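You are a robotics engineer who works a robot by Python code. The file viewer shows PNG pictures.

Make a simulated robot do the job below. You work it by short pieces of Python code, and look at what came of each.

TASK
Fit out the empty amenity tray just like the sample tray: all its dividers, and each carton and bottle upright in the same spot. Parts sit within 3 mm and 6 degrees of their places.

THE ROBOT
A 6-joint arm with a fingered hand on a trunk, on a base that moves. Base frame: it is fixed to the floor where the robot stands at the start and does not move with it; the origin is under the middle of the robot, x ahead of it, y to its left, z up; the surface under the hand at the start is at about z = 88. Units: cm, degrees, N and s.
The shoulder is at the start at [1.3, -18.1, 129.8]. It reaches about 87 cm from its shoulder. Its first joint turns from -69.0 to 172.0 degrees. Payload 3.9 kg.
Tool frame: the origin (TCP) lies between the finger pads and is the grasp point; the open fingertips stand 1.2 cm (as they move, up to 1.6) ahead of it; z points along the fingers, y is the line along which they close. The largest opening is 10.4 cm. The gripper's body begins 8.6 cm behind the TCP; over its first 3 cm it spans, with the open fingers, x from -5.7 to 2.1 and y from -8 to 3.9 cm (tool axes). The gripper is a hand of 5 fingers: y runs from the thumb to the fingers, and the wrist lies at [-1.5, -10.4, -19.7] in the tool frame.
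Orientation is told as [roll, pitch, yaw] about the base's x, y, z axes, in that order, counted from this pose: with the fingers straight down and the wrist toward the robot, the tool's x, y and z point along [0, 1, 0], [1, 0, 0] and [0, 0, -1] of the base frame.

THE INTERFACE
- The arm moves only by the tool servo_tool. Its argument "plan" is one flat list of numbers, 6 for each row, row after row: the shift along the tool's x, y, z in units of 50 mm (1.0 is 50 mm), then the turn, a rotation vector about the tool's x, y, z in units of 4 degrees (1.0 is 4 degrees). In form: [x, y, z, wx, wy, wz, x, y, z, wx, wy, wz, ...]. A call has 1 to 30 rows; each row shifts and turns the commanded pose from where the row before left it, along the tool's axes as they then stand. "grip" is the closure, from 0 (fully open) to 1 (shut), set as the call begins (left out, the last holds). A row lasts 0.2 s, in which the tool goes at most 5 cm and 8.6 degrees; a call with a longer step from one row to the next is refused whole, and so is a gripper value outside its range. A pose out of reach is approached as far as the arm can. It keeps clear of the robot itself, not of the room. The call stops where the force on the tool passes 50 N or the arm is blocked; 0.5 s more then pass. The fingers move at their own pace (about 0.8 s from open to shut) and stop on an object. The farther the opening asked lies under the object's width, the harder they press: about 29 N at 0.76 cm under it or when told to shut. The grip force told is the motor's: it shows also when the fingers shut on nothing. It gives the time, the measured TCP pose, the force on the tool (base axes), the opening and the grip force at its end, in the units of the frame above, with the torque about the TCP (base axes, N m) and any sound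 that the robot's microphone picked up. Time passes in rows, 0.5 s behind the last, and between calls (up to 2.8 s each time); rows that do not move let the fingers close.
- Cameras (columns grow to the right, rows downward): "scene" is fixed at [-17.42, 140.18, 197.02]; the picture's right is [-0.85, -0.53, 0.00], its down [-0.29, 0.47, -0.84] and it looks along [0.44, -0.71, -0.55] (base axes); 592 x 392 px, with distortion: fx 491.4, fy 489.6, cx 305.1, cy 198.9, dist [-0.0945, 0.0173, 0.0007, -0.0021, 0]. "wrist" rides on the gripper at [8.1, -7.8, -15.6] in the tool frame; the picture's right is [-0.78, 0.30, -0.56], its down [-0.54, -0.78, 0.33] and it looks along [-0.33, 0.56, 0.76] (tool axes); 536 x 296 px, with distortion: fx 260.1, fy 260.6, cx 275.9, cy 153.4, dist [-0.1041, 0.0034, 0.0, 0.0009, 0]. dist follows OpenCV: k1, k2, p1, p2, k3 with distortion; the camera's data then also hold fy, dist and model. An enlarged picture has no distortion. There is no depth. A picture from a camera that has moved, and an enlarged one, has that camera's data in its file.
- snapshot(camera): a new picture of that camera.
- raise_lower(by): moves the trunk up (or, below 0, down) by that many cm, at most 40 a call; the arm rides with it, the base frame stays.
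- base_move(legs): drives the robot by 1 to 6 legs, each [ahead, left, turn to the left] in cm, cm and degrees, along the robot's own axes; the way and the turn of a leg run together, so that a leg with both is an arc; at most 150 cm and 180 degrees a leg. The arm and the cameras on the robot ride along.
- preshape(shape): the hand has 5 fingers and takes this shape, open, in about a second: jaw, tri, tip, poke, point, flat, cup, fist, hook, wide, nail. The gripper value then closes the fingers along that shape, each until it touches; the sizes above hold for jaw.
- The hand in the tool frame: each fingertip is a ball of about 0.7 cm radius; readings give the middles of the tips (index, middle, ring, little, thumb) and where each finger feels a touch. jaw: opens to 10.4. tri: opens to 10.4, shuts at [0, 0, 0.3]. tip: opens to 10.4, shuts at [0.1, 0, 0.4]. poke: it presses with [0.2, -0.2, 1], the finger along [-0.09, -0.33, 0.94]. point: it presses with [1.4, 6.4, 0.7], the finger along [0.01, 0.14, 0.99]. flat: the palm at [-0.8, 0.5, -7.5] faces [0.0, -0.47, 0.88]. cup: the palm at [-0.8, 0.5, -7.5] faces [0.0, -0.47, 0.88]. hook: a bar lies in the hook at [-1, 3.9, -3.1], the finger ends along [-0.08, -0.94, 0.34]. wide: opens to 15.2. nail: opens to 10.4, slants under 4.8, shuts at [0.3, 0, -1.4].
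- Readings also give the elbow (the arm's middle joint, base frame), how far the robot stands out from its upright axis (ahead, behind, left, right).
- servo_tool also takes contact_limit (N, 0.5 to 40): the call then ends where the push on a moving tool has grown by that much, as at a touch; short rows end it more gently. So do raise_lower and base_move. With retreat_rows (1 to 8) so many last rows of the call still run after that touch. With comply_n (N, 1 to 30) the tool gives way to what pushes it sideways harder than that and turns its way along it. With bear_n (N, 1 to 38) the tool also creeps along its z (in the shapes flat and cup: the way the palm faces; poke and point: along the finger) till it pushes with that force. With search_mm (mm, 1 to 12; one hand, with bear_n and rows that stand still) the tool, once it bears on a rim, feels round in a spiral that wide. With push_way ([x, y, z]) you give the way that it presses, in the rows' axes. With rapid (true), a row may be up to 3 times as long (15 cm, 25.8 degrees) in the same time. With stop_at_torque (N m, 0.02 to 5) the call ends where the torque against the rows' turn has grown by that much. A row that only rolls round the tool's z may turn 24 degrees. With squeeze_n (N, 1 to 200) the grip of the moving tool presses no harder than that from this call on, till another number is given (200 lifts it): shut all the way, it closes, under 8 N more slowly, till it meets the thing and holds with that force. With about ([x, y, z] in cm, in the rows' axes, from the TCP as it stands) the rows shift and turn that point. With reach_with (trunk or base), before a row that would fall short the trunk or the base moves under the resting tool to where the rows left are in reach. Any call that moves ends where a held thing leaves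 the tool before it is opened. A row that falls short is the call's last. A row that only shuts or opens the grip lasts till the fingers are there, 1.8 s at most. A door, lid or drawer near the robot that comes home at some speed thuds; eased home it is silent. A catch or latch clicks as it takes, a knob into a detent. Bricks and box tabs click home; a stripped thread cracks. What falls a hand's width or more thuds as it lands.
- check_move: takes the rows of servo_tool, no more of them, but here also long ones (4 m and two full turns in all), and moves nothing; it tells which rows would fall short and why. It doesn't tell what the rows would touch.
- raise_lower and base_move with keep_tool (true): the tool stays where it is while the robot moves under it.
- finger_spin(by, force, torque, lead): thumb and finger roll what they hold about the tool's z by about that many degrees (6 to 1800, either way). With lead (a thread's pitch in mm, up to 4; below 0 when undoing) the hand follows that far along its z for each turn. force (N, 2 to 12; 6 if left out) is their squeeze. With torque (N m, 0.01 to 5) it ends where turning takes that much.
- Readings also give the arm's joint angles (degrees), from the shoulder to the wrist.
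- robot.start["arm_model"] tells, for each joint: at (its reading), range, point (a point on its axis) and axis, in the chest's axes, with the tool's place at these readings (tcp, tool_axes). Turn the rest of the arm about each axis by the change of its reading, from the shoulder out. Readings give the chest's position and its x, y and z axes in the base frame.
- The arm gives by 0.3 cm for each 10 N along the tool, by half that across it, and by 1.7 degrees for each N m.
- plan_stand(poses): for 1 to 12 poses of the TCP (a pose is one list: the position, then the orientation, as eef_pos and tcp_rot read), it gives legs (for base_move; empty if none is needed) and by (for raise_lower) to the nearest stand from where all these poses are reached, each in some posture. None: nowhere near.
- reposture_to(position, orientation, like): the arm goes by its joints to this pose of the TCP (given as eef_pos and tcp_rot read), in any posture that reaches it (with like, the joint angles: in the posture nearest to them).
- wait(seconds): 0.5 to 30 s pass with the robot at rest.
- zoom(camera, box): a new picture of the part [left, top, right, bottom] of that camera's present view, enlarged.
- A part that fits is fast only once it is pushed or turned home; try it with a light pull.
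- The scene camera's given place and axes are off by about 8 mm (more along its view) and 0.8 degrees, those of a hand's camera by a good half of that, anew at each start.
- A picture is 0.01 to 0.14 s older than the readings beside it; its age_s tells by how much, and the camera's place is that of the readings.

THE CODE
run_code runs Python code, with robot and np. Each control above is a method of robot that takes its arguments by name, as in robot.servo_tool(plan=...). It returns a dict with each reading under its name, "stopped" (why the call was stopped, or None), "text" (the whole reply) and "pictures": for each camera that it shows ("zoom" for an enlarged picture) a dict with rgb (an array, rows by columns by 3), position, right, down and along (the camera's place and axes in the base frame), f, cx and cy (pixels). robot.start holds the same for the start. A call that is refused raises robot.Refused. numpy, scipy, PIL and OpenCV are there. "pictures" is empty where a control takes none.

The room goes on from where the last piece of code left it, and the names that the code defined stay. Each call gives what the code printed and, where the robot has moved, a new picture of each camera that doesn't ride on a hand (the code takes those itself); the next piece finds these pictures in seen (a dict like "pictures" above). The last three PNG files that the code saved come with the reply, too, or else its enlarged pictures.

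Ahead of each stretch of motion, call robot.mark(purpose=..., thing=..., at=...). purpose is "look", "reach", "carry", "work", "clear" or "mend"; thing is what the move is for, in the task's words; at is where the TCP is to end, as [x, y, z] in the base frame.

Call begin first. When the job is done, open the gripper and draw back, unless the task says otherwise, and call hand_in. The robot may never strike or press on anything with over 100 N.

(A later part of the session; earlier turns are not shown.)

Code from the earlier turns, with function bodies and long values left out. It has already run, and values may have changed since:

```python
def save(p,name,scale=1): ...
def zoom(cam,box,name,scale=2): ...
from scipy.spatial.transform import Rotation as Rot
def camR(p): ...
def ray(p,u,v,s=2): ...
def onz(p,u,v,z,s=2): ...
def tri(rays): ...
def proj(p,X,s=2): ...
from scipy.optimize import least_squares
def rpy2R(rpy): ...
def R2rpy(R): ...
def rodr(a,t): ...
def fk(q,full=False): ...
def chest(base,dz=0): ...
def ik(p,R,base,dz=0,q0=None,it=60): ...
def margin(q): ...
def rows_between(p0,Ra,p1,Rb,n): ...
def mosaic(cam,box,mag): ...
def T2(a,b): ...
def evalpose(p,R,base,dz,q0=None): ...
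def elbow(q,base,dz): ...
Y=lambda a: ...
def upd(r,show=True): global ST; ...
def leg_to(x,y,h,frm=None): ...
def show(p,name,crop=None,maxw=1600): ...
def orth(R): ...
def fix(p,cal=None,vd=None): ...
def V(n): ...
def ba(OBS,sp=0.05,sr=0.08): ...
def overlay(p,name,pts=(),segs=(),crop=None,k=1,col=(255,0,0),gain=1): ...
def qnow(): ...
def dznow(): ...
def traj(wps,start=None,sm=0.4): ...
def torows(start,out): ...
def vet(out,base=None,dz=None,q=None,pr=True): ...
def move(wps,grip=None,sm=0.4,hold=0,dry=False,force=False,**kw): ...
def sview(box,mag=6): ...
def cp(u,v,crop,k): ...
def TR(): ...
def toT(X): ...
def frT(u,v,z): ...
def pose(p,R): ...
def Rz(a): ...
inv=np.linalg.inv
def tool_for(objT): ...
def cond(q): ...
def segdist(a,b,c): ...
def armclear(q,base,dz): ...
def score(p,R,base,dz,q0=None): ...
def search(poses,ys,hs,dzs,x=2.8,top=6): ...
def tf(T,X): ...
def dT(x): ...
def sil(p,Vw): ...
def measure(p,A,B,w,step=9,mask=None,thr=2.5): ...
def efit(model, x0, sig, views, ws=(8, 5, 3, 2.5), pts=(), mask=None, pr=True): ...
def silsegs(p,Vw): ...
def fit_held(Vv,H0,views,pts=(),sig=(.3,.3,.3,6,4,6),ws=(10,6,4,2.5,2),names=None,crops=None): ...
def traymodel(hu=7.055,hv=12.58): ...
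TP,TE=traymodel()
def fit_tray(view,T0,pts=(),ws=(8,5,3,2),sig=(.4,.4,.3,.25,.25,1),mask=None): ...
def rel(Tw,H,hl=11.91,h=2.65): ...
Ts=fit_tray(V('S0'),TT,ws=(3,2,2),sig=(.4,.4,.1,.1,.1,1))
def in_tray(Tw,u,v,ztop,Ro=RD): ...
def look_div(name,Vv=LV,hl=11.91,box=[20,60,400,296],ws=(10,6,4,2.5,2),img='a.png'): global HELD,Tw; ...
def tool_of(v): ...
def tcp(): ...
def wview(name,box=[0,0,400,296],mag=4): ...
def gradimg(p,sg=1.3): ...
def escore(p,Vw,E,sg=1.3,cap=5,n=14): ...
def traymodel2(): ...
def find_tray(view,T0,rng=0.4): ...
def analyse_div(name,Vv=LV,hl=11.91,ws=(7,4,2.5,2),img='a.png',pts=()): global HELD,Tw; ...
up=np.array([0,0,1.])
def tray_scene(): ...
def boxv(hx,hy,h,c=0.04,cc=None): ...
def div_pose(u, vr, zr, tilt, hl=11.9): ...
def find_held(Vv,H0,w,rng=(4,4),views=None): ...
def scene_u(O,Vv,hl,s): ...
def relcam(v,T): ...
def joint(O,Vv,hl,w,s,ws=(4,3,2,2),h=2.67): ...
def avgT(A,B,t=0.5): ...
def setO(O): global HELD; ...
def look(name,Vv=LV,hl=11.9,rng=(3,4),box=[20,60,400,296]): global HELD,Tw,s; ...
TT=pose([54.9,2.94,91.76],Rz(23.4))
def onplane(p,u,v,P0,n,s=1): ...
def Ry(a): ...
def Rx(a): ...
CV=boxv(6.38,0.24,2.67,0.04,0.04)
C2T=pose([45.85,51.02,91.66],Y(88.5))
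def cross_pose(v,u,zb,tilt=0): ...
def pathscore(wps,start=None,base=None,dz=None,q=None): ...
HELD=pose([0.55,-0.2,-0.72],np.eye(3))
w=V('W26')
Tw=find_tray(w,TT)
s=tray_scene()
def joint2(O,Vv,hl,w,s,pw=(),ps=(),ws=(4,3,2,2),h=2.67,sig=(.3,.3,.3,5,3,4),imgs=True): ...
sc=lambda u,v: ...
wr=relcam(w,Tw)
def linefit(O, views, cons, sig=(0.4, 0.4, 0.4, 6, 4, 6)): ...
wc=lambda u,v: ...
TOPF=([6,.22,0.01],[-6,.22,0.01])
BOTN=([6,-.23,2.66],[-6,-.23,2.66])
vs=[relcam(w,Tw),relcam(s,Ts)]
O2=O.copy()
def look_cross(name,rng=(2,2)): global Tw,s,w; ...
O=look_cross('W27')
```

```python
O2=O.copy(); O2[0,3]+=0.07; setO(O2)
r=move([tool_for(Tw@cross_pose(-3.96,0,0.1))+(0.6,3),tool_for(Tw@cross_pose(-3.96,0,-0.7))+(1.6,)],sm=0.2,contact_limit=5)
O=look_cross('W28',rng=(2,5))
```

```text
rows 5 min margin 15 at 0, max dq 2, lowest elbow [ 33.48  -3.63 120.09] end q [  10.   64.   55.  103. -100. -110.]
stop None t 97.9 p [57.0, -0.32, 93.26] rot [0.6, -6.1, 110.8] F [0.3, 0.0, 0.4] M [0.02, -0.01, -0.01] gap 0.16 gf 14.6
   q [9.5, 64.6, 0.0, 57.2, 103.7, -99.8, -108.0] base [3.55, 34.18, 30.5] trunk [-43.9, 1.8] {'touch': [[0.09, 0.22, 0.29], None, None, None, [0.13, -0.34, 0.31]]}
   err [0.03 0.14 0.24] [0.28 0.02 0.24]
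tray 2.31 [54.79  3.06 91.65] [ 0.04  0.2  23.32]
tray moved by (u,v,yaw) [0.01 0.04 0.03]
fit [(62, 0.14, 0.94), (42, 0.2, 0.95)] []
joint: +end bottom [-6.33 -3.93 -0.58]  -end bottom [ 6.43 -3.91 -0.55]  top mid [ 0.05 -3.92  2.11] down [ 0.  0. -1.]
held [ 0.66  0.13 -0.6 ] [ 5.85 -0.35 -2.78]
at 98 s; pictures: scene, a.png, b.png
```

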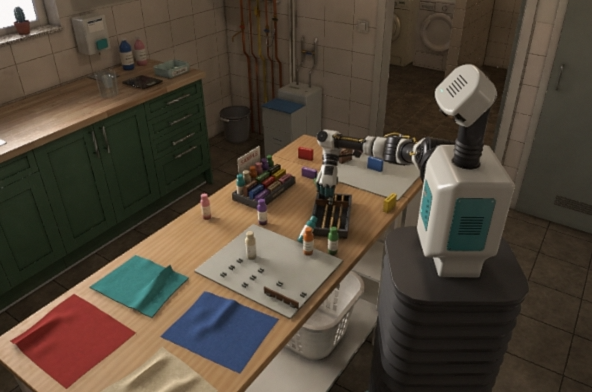

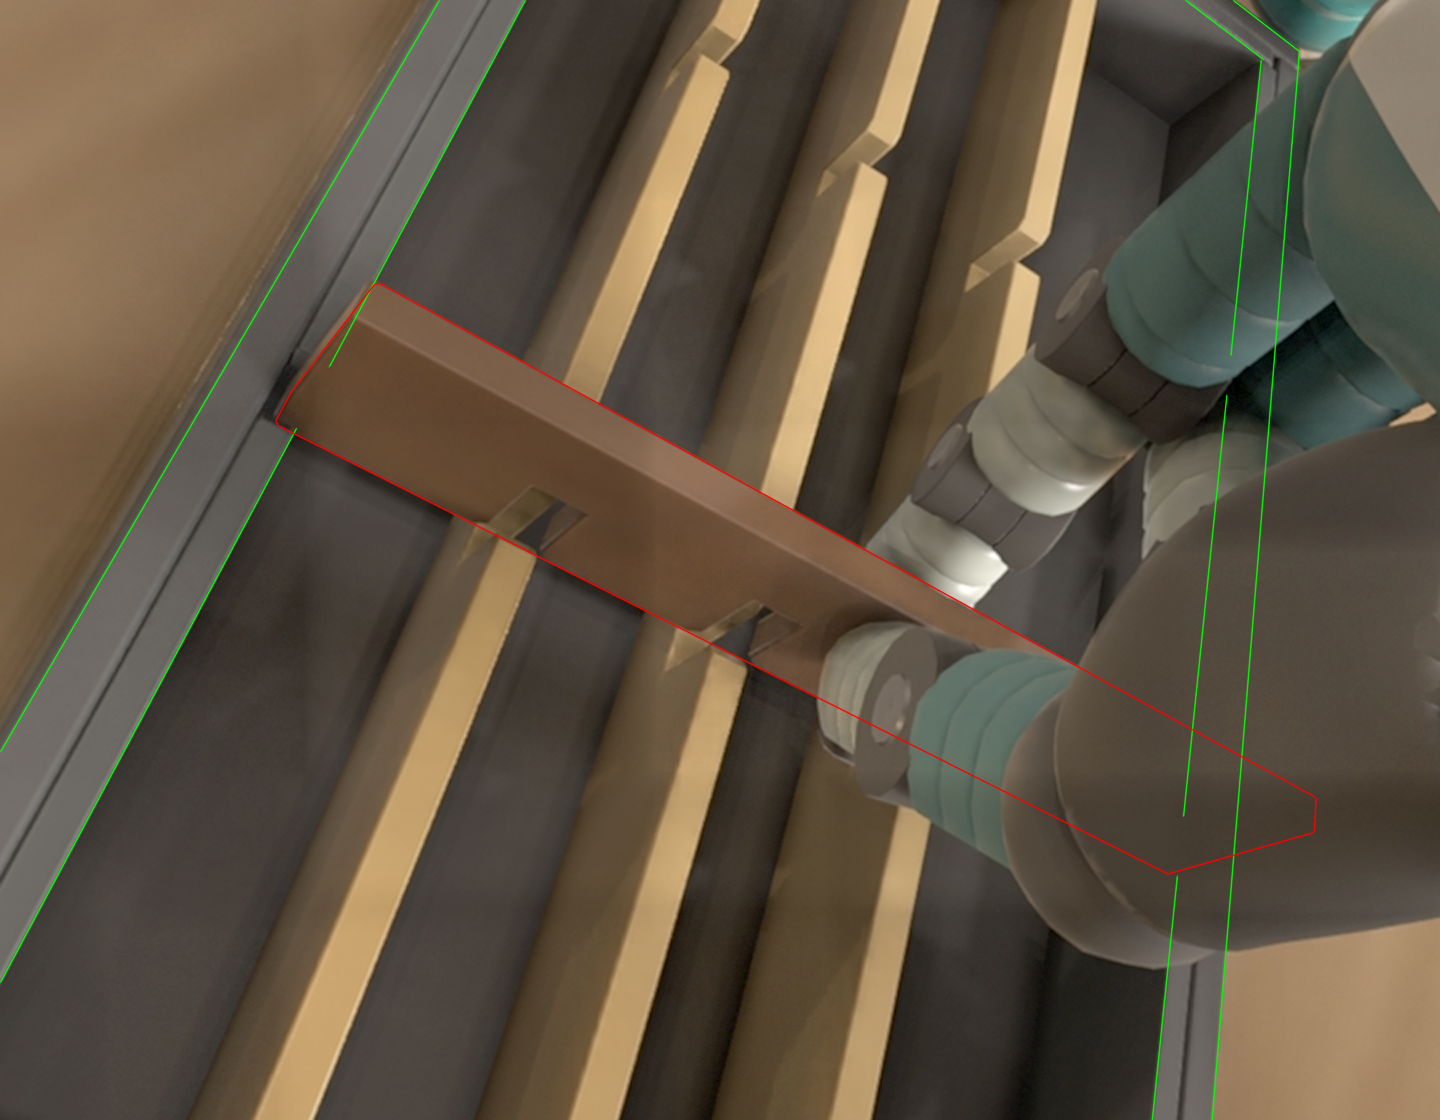

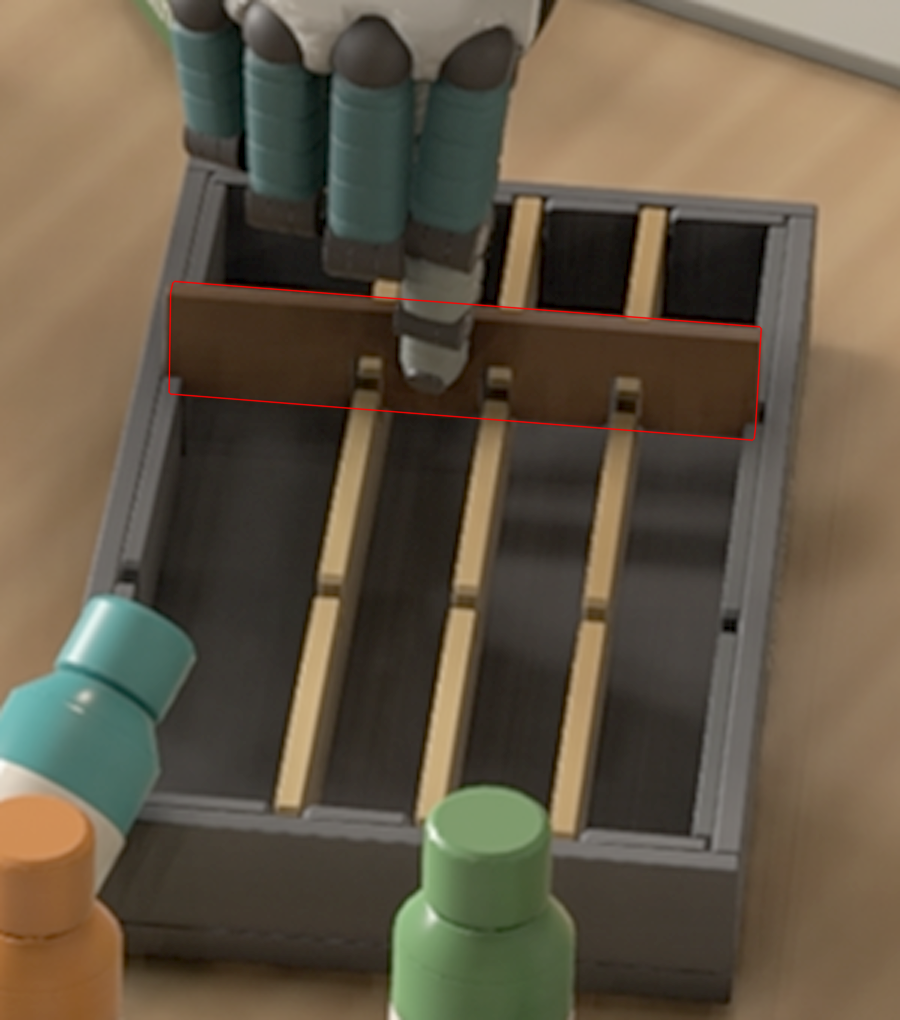

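```python
robot.mark(purpose='work',thing='cross divider',at=[57.0,-0.35,91.1])
r=move([tool_for(Tw@cross_pose(-3.95,0.02,-2.85))+(1.8,)],sm=0.2,contact_limit=7)
O=look_cross('W29',rng=(1,3))
```

```text
rows 8 min margin 14 at 7, max dq 2, lowest elbow [ 34.17  -2.06 118.63] end q [  14.   60.   50.   97. -101. -113.]
stop None t 99.9 p [56.92, -0.36, 91.1] rot [0.6, -6.1, 110.8] F [-0.3, -0.2, 4.6] M [-0.01, 0.01, 0.0] gap 0.17 gf 14.2
   q [13.5, 60.9, 0.0, 51.9, 98.0, -101.2, -111.3] base [3.54, 34.18, 30.5] trunk [-43.9, 1.8] {'touch': [[0.1, 0.17, 0.26], None, None, None, [0.1, -0.31, 0.31]]}
   err [-0.08  0.03  0.25] [ 0.24 -0.01  0.3 ]
tray 2.11 [54.78  3.07 91.79] [-0.03  0.34 23.38]
tray moved by (u,v,yaw) [0.01 0.02 0.03]
fit [(53, 0.33, 0.89), (30, 0.86, 0.6)] []
joint: +end bottom [-6.35 -3.74 -3.21]  -end bottom [ 6.39 -4.09 -2.53]  top mid [-0.12 -3.89 -0.2 ] down [ 0.05 -0.01 -1.  ]
held [ 0.79  0.25 -0.45] [ 6.41 -3.23 -1.24]
at 100 s; pictures: scene, a.png, b.png
```

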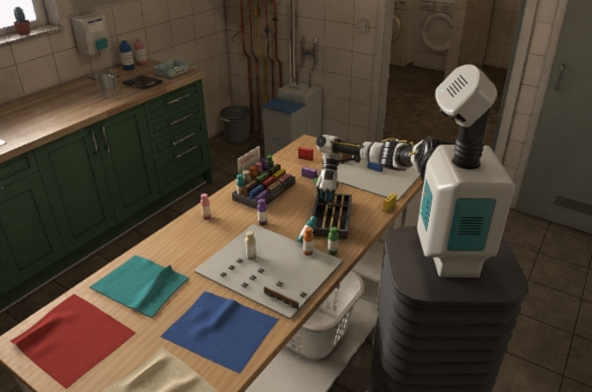

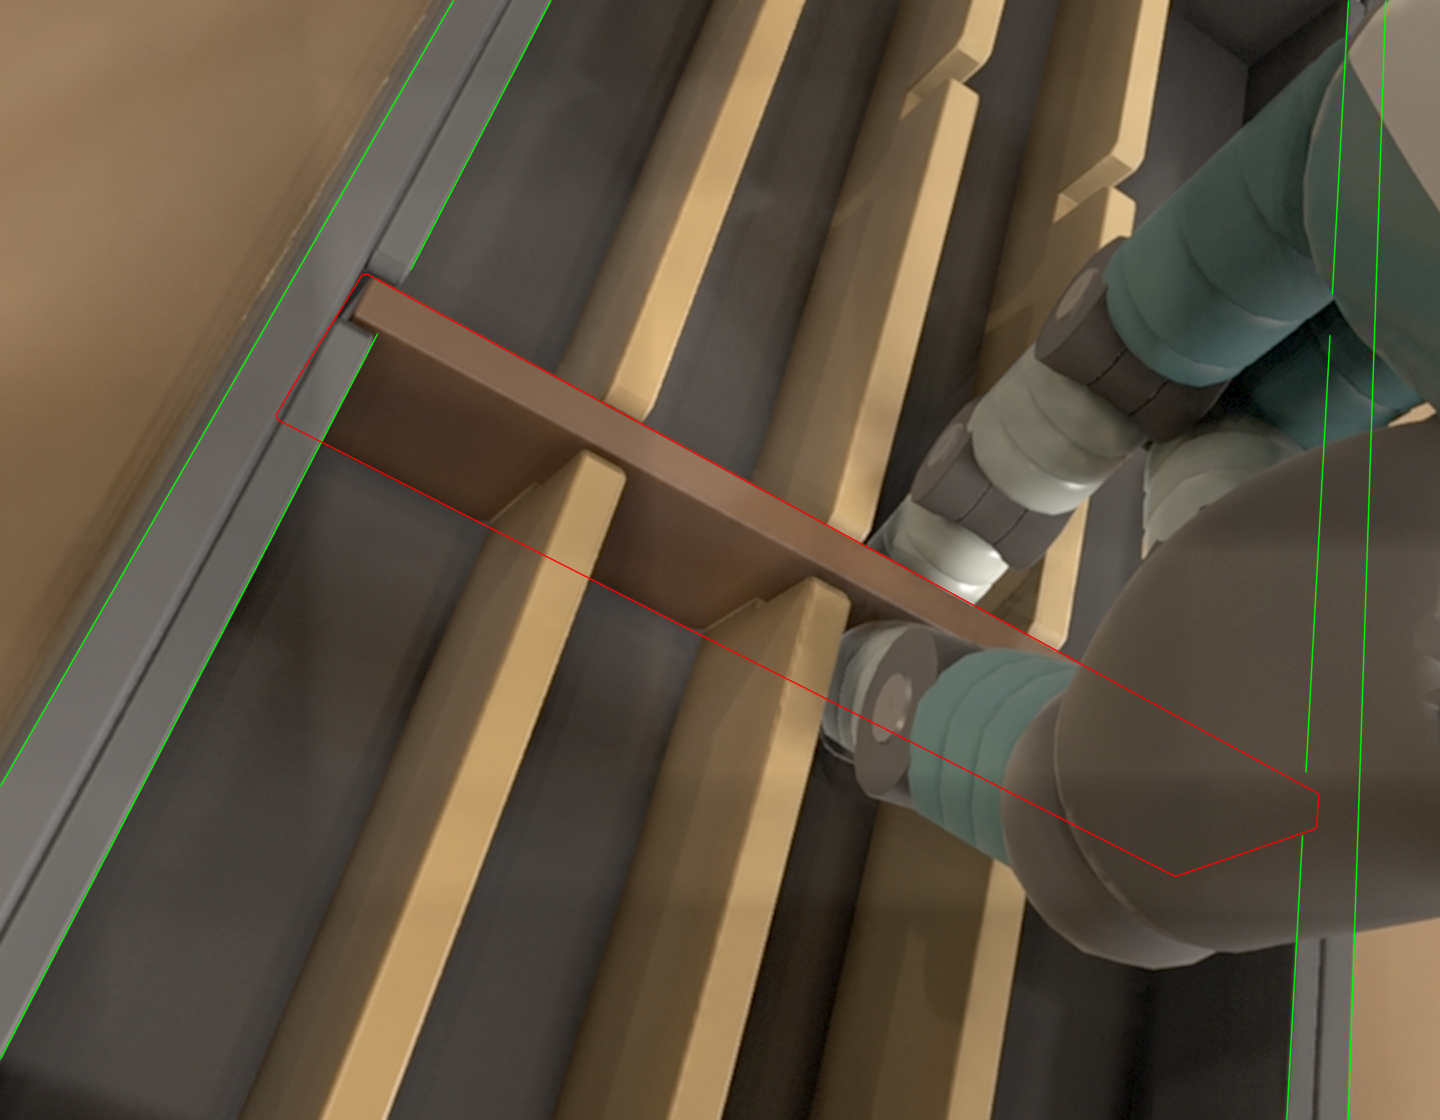

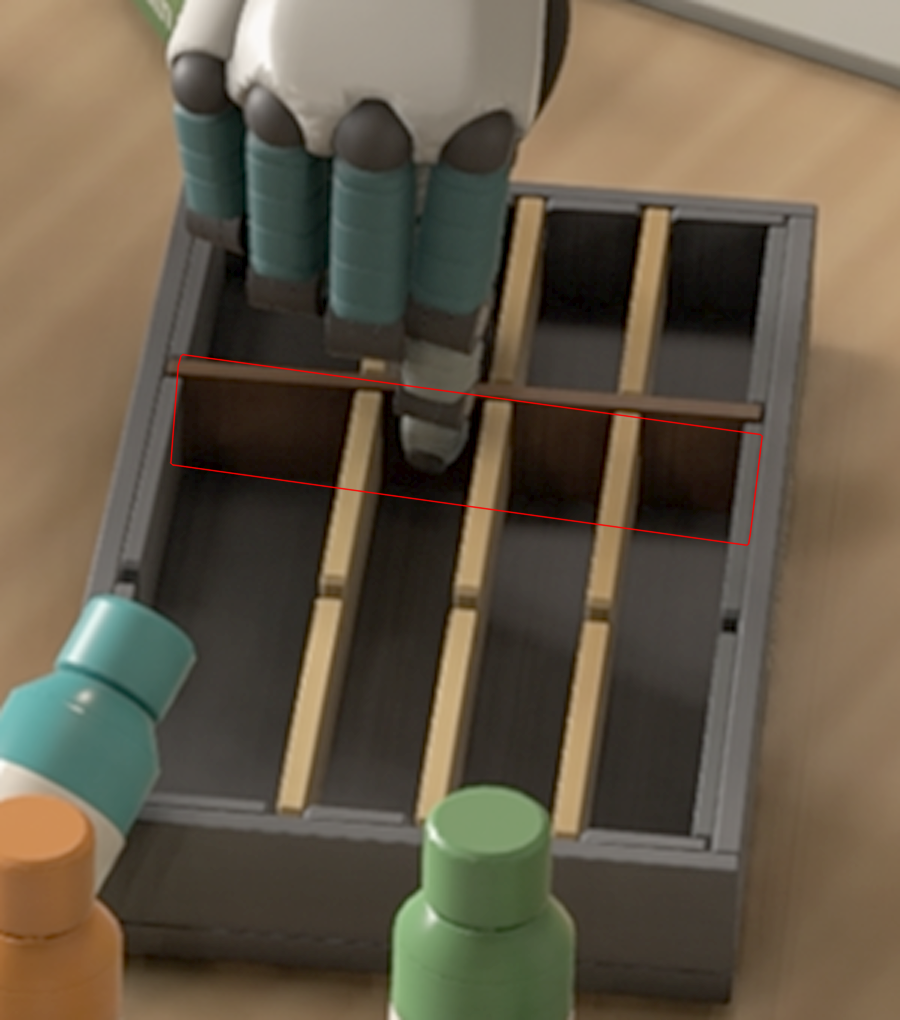

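```python
robot.mark(purpose='clear',thing='cross divider',at=[56.9,-0.35,96])
r=upd(robot.servo_tool(plan=[0]*6,grip=0.86))
HELD=pose([0.68,0.05,-0.5],Rot.from_rotvec([5.5,0,-2.3],degrees=True).as_matrix())
g,Rg=tool_for(C2T); print(g,R2rpy(Rg))
robot.mark(purpose='reach',thing='cross divider',at=[float(x) for x in g])
p,R=tcp()
wps=[(p+[0,0,3],R,7),([61,7,98.5],Y(110)@Rx(-3)),([58,22,102.5],Y(100)@Rx(-3),20),([50,44,102],Y(88)@Rx(-12),20),(g+[0,0,6],Rg@Rx(-3),16),(g+[0,0,3],Rg,10)]
print(pathscore(wps))
r=move(wps)
r=move([(g,Rg,5)],grip=0.82,sm=0.2)
```

```text
stop None t 102.1 p [56.92, -0.38, 91.06] rot [0.6, -6.1, 110.8] F [-0.2, -0.2, 0.1] M [0.0, -0.01, 0.0] gap 1.5 gf 0.1
   q [13.1, 61.1, 0.0, 52.3, 98.3, -101.0, -111.2] base [3.55, 34.18, 30.5] trunk [-43.9, 1.8] {}
[46.53 50.97 91.16] [ 0.11 -5.5  86.19]
(array([12.3,  3.4,  5.4]), 21)
rows 21 min margin 12 at 20, max dq 10, lowest elbow [ 23.45  23.28 102.23] end q [ 12. -11. 110.  24. -95. -48.]
stop None t 106.5 p [46.92, 50.43, 96.44] rot [0.2, -7.5, 86.0] F [0.3, -1.0, 0.2] M [0.01, -0.02, 0.01] gap 1.5 gf 0.0
   q [13.7, -8.6, 0.0, 112.2, 27.3, -97.3, -45.1] base [3.55, 34.18, 30.5] trunk [-43.9, 1.8] {}
   err [ 0.39 -0.54  2.28] [ 2.   -0.05 -0.18]
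rows 7 min margin 13 at 6, max dq 1, lowest elbow [ 18.51  28.69 102.23] end q [ 10. -10. 106.  25. -91. -50.]
stop None t 109.0 p [46.9, 50.95, 91.19] rot [-0.2, -6.0, 86.1] F [0.0, -0.4, -1.1] M [0.02, 0.03, 0.0] gap 1.87 gf 0.2
   q [11.4, -9.5, 0.0, 105.3, 25.0, -90.2, -50.0] base [3.55, 34.18, 30.5] trunk [-43.9, 1.8] {}
   err [ 0.37 -0.02  0.03] [ 0.48 -0.34 -0.12]
at 109 s; pictures: scene
```

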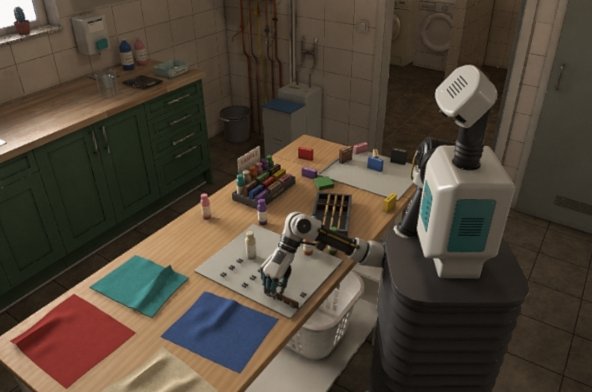

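```python
r=move([(g,Rg,2,4)],sm=0.2); print(r['text'][:300])
r=upd(robot.servo_tool(plan=[0]*6,grip=1.0,squeeze_n=15)); print(r['fingertips'])
H=inv(pose(*tcp()))@C2T; print(H[:3,3],Rot.from_matrix(H[:3,:3]).as_rotvec(degrees=True))
p,R=tcp()
HELD=H.copy(); ph,Rh=tool_for(TT@cross_pose(3.96,0,0.6))
wps=[(p+[0,0,2],R,5),(p+[0.3,-0.3,5],R,12),([51,46,103],Y(88)@Rx(-13),16),([59,24,103.3],Y(100)@Rx(-3),20),([59,10,102],Y(110)@Rx(-5),20),(ph+[0.5,0,4],Rh),(ph,Rh,8)]
print(pathscore(wps)); out=move(wps,dry=True)
```

```text
rows 2 min margin 13 at 1, max dq 1, lowest elbow [ 18.64  28.55 102.21] end q [ 10. -10. 106.  25. -91. -50.]
stop None t 109.5 p [46.81, 51.0, 91.15] rot [0.0, -5.4, 86.1] F [-0.3, -0.3, -0.1] M [-0.01, 0.02, -0.04] gap 1.87 gf 0.1
   q [11.6, -10.0, 0.0, 105.1, 24.2, -90.7, -50.0] base [3.55, 34.18, 30.5] trunk [-43.9, 1.8] {}
   err [ 0.28  0.03 -0.01] [-0.11 -0.1  -0.1 ]
clock: 109.5
eef_pos: [46.81, 51.0, 91.15]
tcp_rot: [0.0, -5.4, 86.1]
contact_force: [-0.3, -0.3, -0.1]
moment: [-0.01, 0.02, -0.04]
finger_gap: 1.87
grasp_force: 0.1
shape: tip
fingertips: [[0.0, 1.54, 0.36], [-0.92, -0.44, -4.74], [-2.44, -0.68, -5.59], [-3.57, -0.8, -6.18], [0.03, -1.7, 0.26]]
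jo
stop None t 111.3 p [46.8, 50.98, 91.14] rot [0.0, -5.4, 86.1] F [0.0, 0.8, 0.0] M [0.01, -0.02, 0.0] gap 0.12 gf 14.6
   q [11.5, -10.0, 0.0, 105.1, 24.1, -90.7, -50.0] base [3.55, 34.18, 30.5] trunk [-43.9, 1.8] {'touch': [[0.21, -0.01, 0.4], None, None, None, [-0.02, -0.45, 0.3]]}
[[0.19, 0.49, 0.41], [-0.91, -0.39, -5.4], [-2.52, -0.71, -6.12], [-3.61, -0.79, -6.63], [0.03, -0.91, 0.26]]
[ 0.95  0.02 -0.52] [ 5.4   0.11 -2.4 ]
(array([12.9,  2.8,  5.1]), 22)
rows 22 min margin 13 at 2, max dq 10, lowest elbow [ 18.79  28.75 102.29] end q [-12.  76.  82. 121. -79. -99.]
would fall short: row 2, 3 (row 2: the arm would meet the robot's body; short by 0.7 cm and 0.0 degrees; another posture of the arm reaches the last pose; with reach_with the robot looks for a place from which the rows are in reach)
fingertips at the last pose, as now bent (base frame): [[53.7, 7.4, 94.0], [55.3, 6.4, 99.7], [56.9, 6.6, 100.5], [58.0, 6.9, 101.0], [54.4, 6.1, 94.1]]
at 111 s; pictures: scene
```

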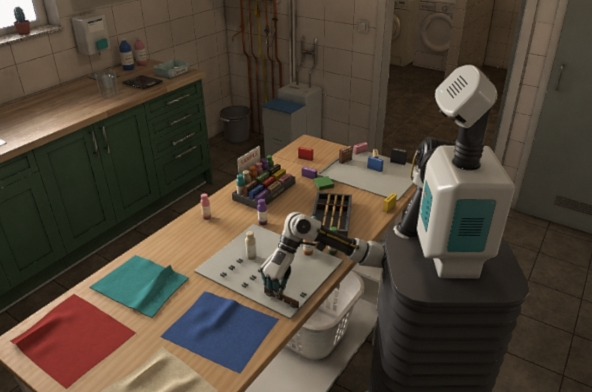

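```python
def chk(wps):
    start,out=traj(wps); return robot.check_move(plan=torows(start,out)[:180])['text'].split('\n')[0][:170]
for dx in(0.8,1.5,2.2):
    wps=[(p+[dx*0.7,0,2],R,5),(p+[dx*2,-0.3,5],R,12),([53,46,103],Y(88)@Rx(-13),16),([60,24,103.3],Y(100)@Rx(-3),20),([60,10,102],Y(110)@Rx(-5),20),(ph+[0.5,0,4],Rh),(ph,Rh,8)]
    print(dx,pathscore(wps),chk(wps))
```

```text
0.8 (array([13.3,  2.8,  5. ]), 23) would fall short: row 2 (row 2: the arm would meet the robot's body; short by 0.7 cm and 0.0 degrees; another posture of the arm reaches the last pose; with reach_with th
1.5 (array([13.4,  2.8,  5. ]), 23) every row is in reach
2.2 (array([13.4,  2.8,  5. ]), 23) every row is in reach
at 111 s; pictures: scene
```

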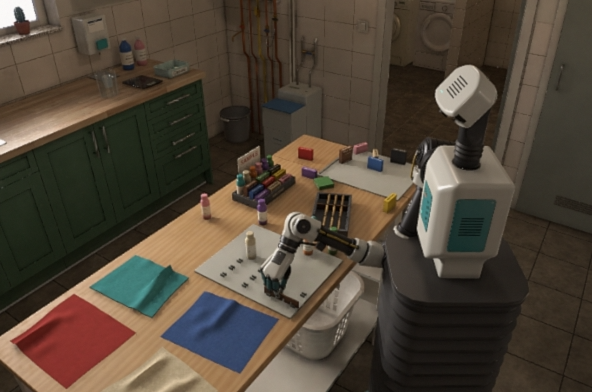

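```python
dx=1.8
wps=[(p+[dx*0.7,-0.03,2],R,5),(p+[dx*2,-0.3,5],R,12),([53,46,103],Y(88)@Rx(-13),16),([60,24,103.3],Y(100)@Rx(-3),20),([60,10,102],Y(110)@Rx(-5),20),(ph+[0.5,0,4],Rh),(ph,Rh,8)]
robot.mark(purpose='carry',thing='cross divider',at=[float(x) for x in ph-[0,0,3.3]])
r=move(wps); print(r['fingertips'])
O=look_cross('W30',rng=(4,4))
```

```text
rows 23 min margin 13 at 0, max dq 12, lowest elbow [ 18.93  28.7  102.3 ] end q [-12.  76.  82. 121. -79. -99.]
stop None t 116.3 p [54.1, 6.93, 94.27] rot [0.0, -5.5, 111.2] F [-0.7, 0.2, 0.0] M [0.02, 0.05, 0.01] gap 0.04 gf 15.3
   q [-10.2, 74.7, 0.0, 82.1, 119.3, -80.1, -97.4] base [3.55, 34.18, 30.5] trunk [-43.9, 1.8] {'touch': [[0.06, 0.07, 0.41], None, None, None, [0.16, -0.42, 0.32]]}
   err [-0.11 -0.01 -0.24] [0.09 0.04 0.2 ]
[[0.1, 0.46, 0.47], [-0.83, -0.2, -5.85], [-2.49, -0.36, -6.64], [-3.73, -0.51, -7.07], [0.13, -0.86, 0.21]]
tray 1.49 [54.81  3.02 91.63] [ 0.12 -0.   23.37]
tray moved by (u,v,yaw) [ 0.    0.03 -0.05]
fit [(60, 0.1, 0.92), (43, 0.14, 0.88)] []
joint: +end bottom [-6.38  3.61  0.33]  -end bottom [6.38 3.79 0.64]  top mid [-0.07  3.72  3.15] down [ 0.02 -0.01 -1.  ]
held [ 1.06 -0.   -0.49] [ 5.82 -1.28 -3.1 ]
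at 116 s; pictures: scene, a.png, b.png
```

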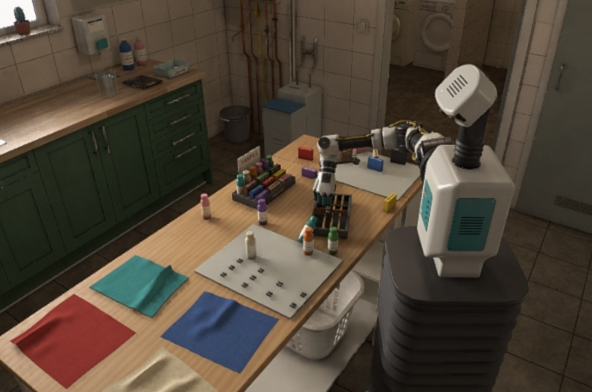

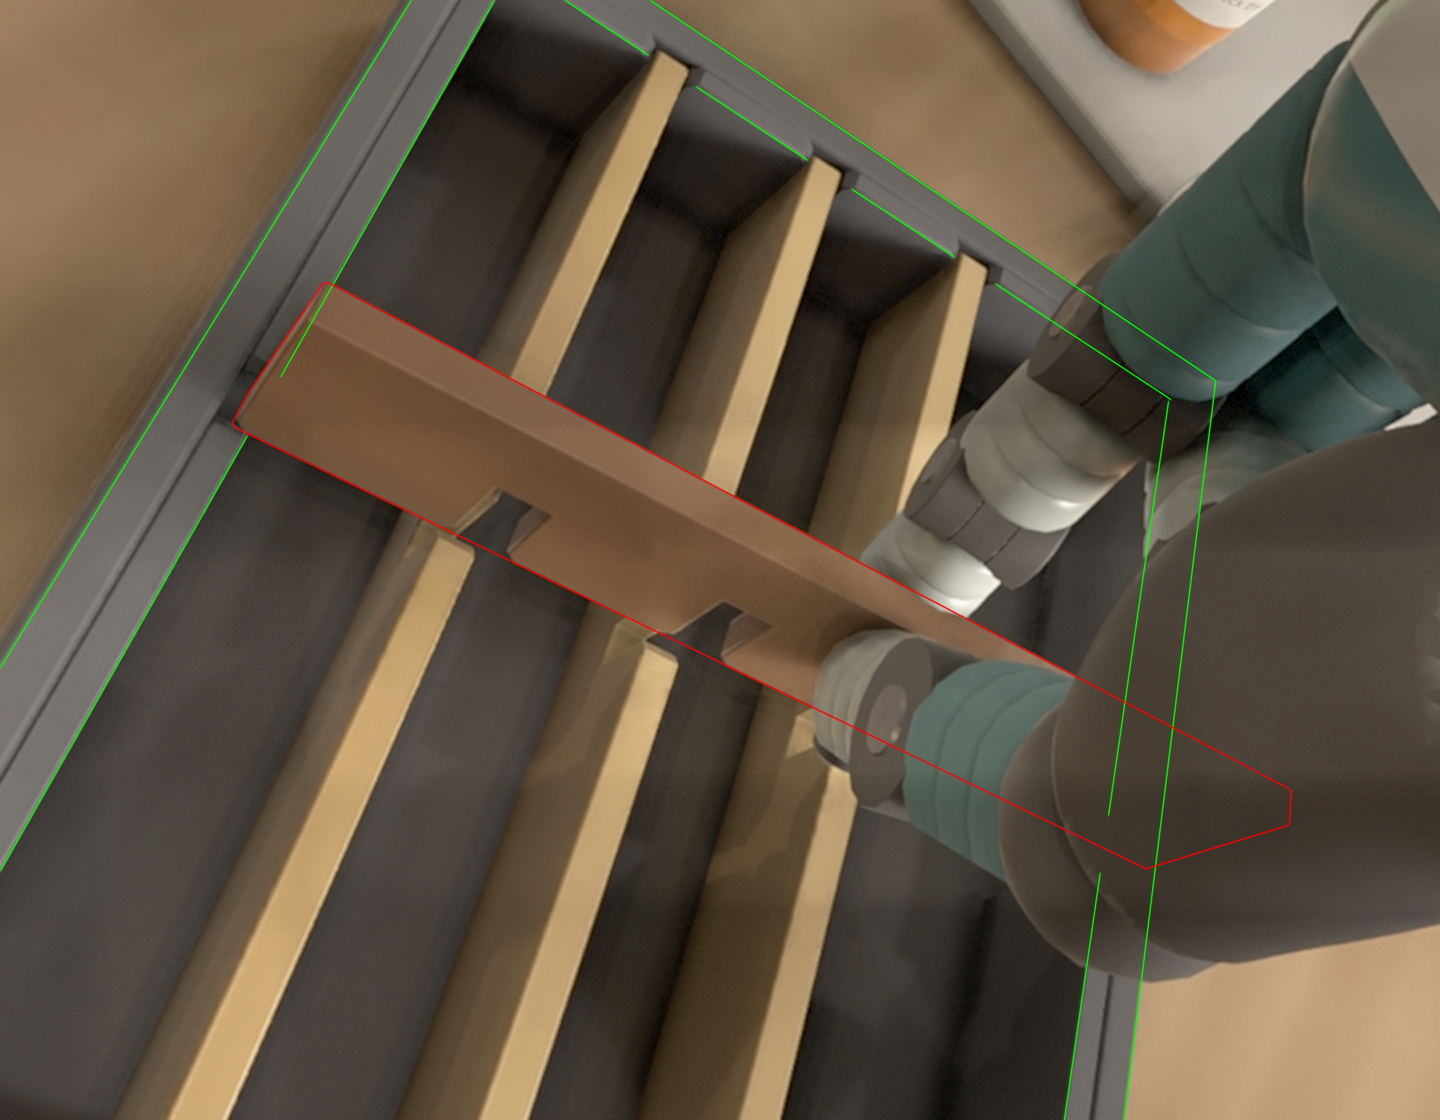

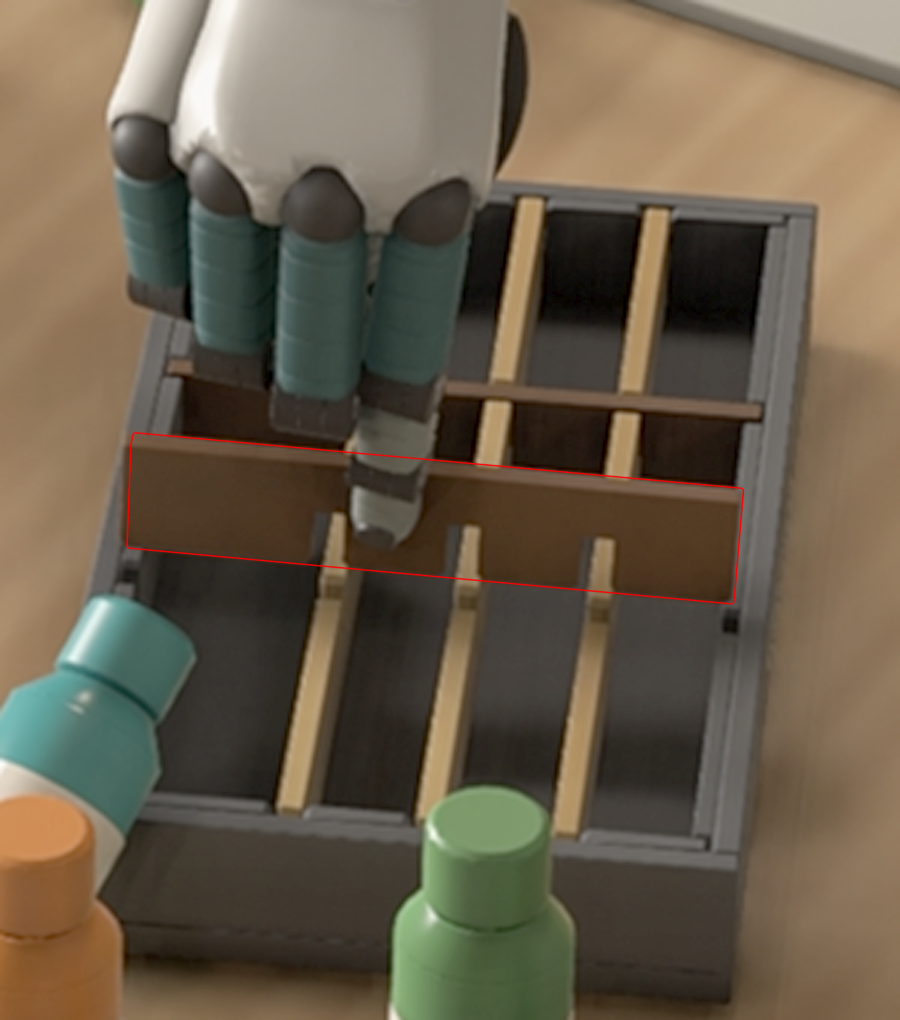

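```python
O2=O.copy(); O2[0,3]+=0.06; setO(O2)
r=move([tool_for(Tw@cross_pose(3.94,0,0.2))+(0.8,4),tool_for(Tw@cross_pose(3.94,0,-0.65))+(1.6,)],sm=0.2,contact_limit=5)
O=look_cross('W31',rng=(2,5))
```

```text
rows 6 min margin 32 at 5, max dq 1, lowest elbow [ 30.84  -6.9  122.65] end q [ -8.  71.  79. 116. -83. -97.]
stop None t 117.8 p [54.03, 7.13, 93.23] rot [1.5, -5.9, 110.2] F [-0.9, 0.1, 0.1] M [0.0, 0.02, -0.02] gap 0.04 gf 14.8
   q [-7.4, 71.0, 0.0, 80.5, 115.6, -82.8, -95.7] base [3.55, 34.18, 30.5] trunk [-43.9, 1.8] {'touch': [[0.13, 0.1, 0.41], None, None, None, [0.11, -0.38, 0.32]]}
   err [-0.13  0.11  0.08] [-0.03  0.05  0.01]
tray 1.32 [54.8   2.93 91.7 ] [ 0.21  0.02 23.29]
tray moved by (u,v,yaw) [ 0.01  0.03 -0.03]
fit [(60, 0.11, 0.9), (43, 0.11, 0.86)] []
joint: +end bottom [-6.52  3.95 -0.57]  -end bottom [ 6.24  3.94 -0.57]  top mid [-0.14  3.95  2.1 ] down [-0.  0. -1.]
held [ 1.06 -0.05 -0.58] [ 5.6  -1.21 -3.06]
at 118 s; pictures: scene, a.png, b.png
```

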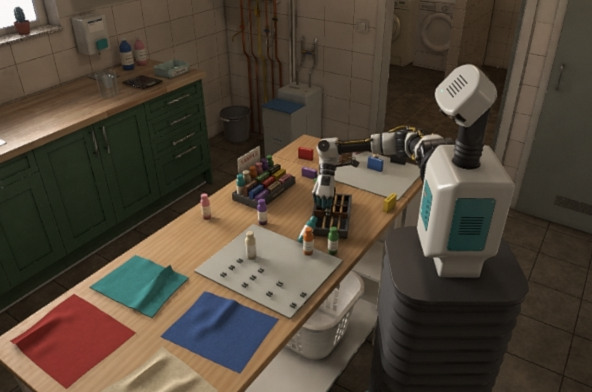

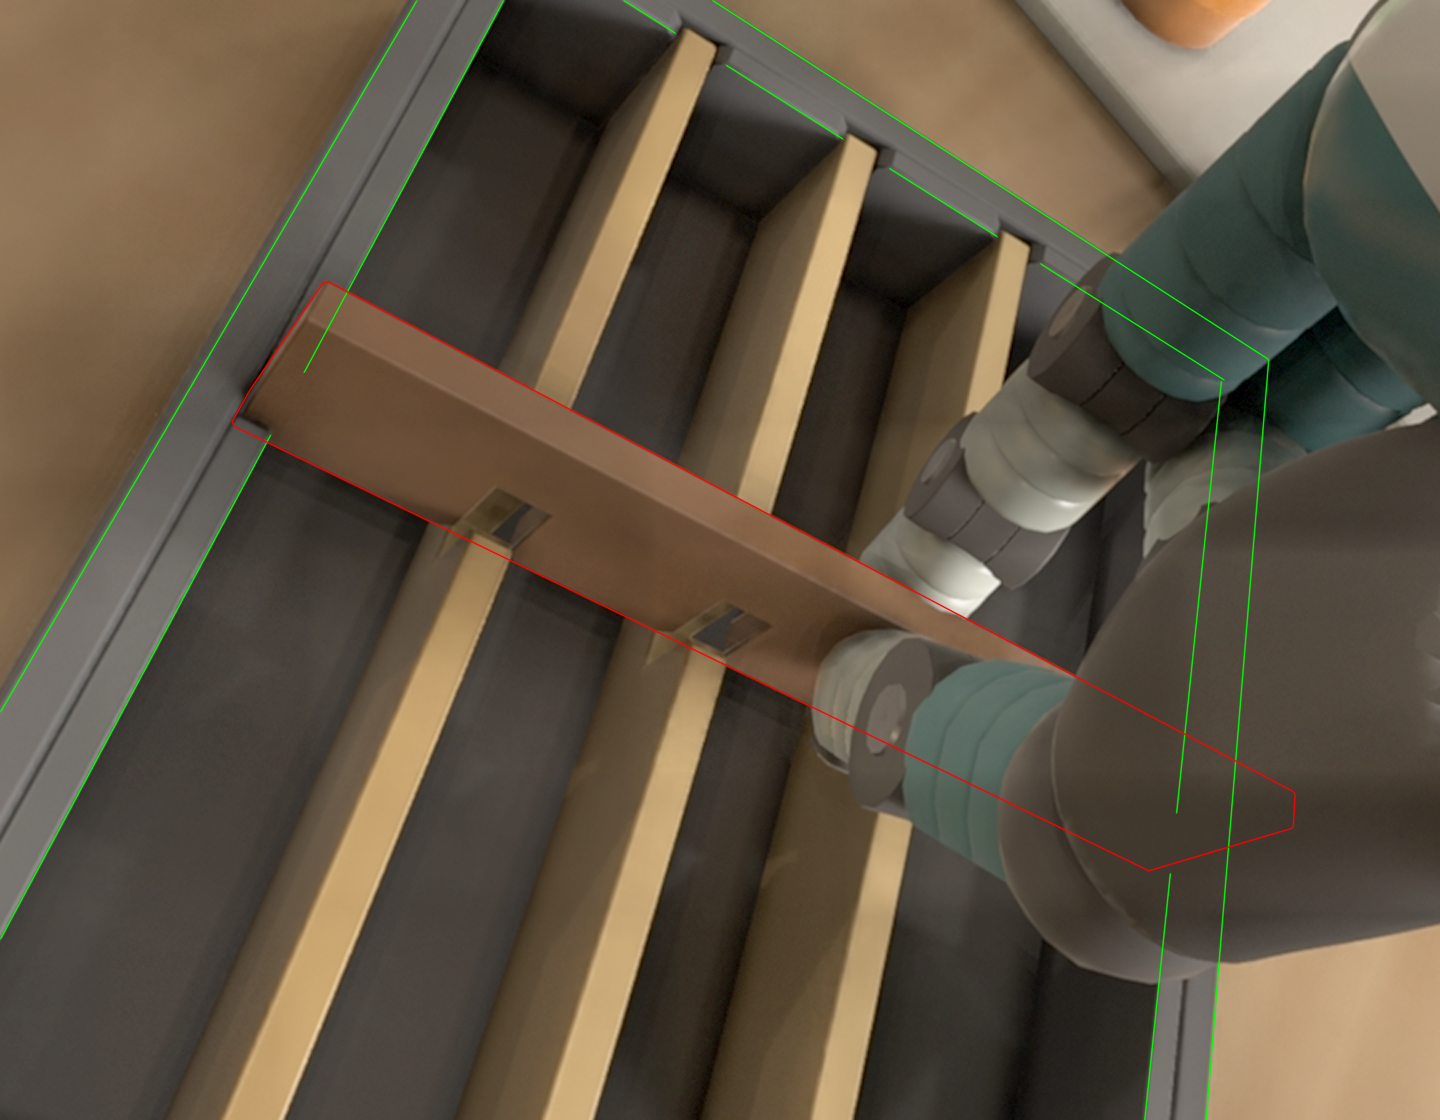

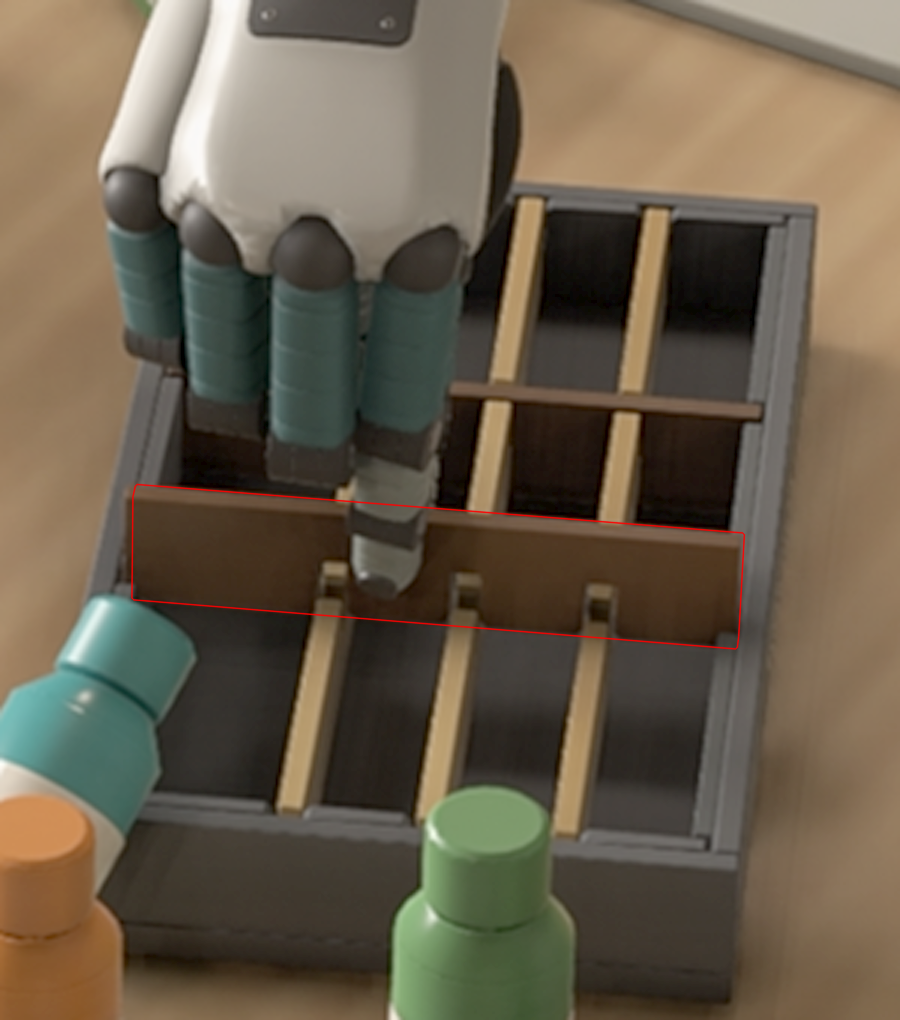

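```python
robot.mark(purpose='work',thing='cross divider',at=[54.0,7.1,91.1])
p,R=tcp()
r=move([(p+0.02*Tw[:3,0]-2.3*up,R,1.8)],sm=0.2,contact_limit=7)
wview('W32',[20,60,400,296]); overlay(V('W32'),'a.png',gain=1.6,crop=(700,250,1600,950),k=1.6)
s=tray_scene(); overlay(s,'b.png',gain=1.6,k=3,crop=(100,20,400,360))
```

```text
rows 8 min margin 30 at 7, max dq 1, lowest elbow [ 30.56  -5.96 120.31] end q [ -6.  66.  77. 111. -85. -98.]
stop stopped in row 8: the force on the tool changed by as much as was asked; the commanded pose now lies on the row's line, as far along as the tool got t 120.3 p [54.01, 7.03, 91.1] rot [1.5, -5.9, 110.2] F [0.3, 0.8, 3.3] M [-0.02, 0.01, 0.03] gap 0.18 gf 14.7
   q [-4.4, 66.3, 0.0, 77.6, 110.5, -85.3, -96.6] base [3.54, 34.18, 30.5] trunk [-43.9, 1.8] {'touch': [[0.11, 0.12, 0.4], None, None, None, [0.1, -0.33, 0.11]]}
   err [-0.07  0.07  0.19] [0.07 0.13 0.08]
tray moved by (u,v,yaw) [ 0.01  0.03 -0.02]
at 120 s; pictures: scene, a.png, b.png
```

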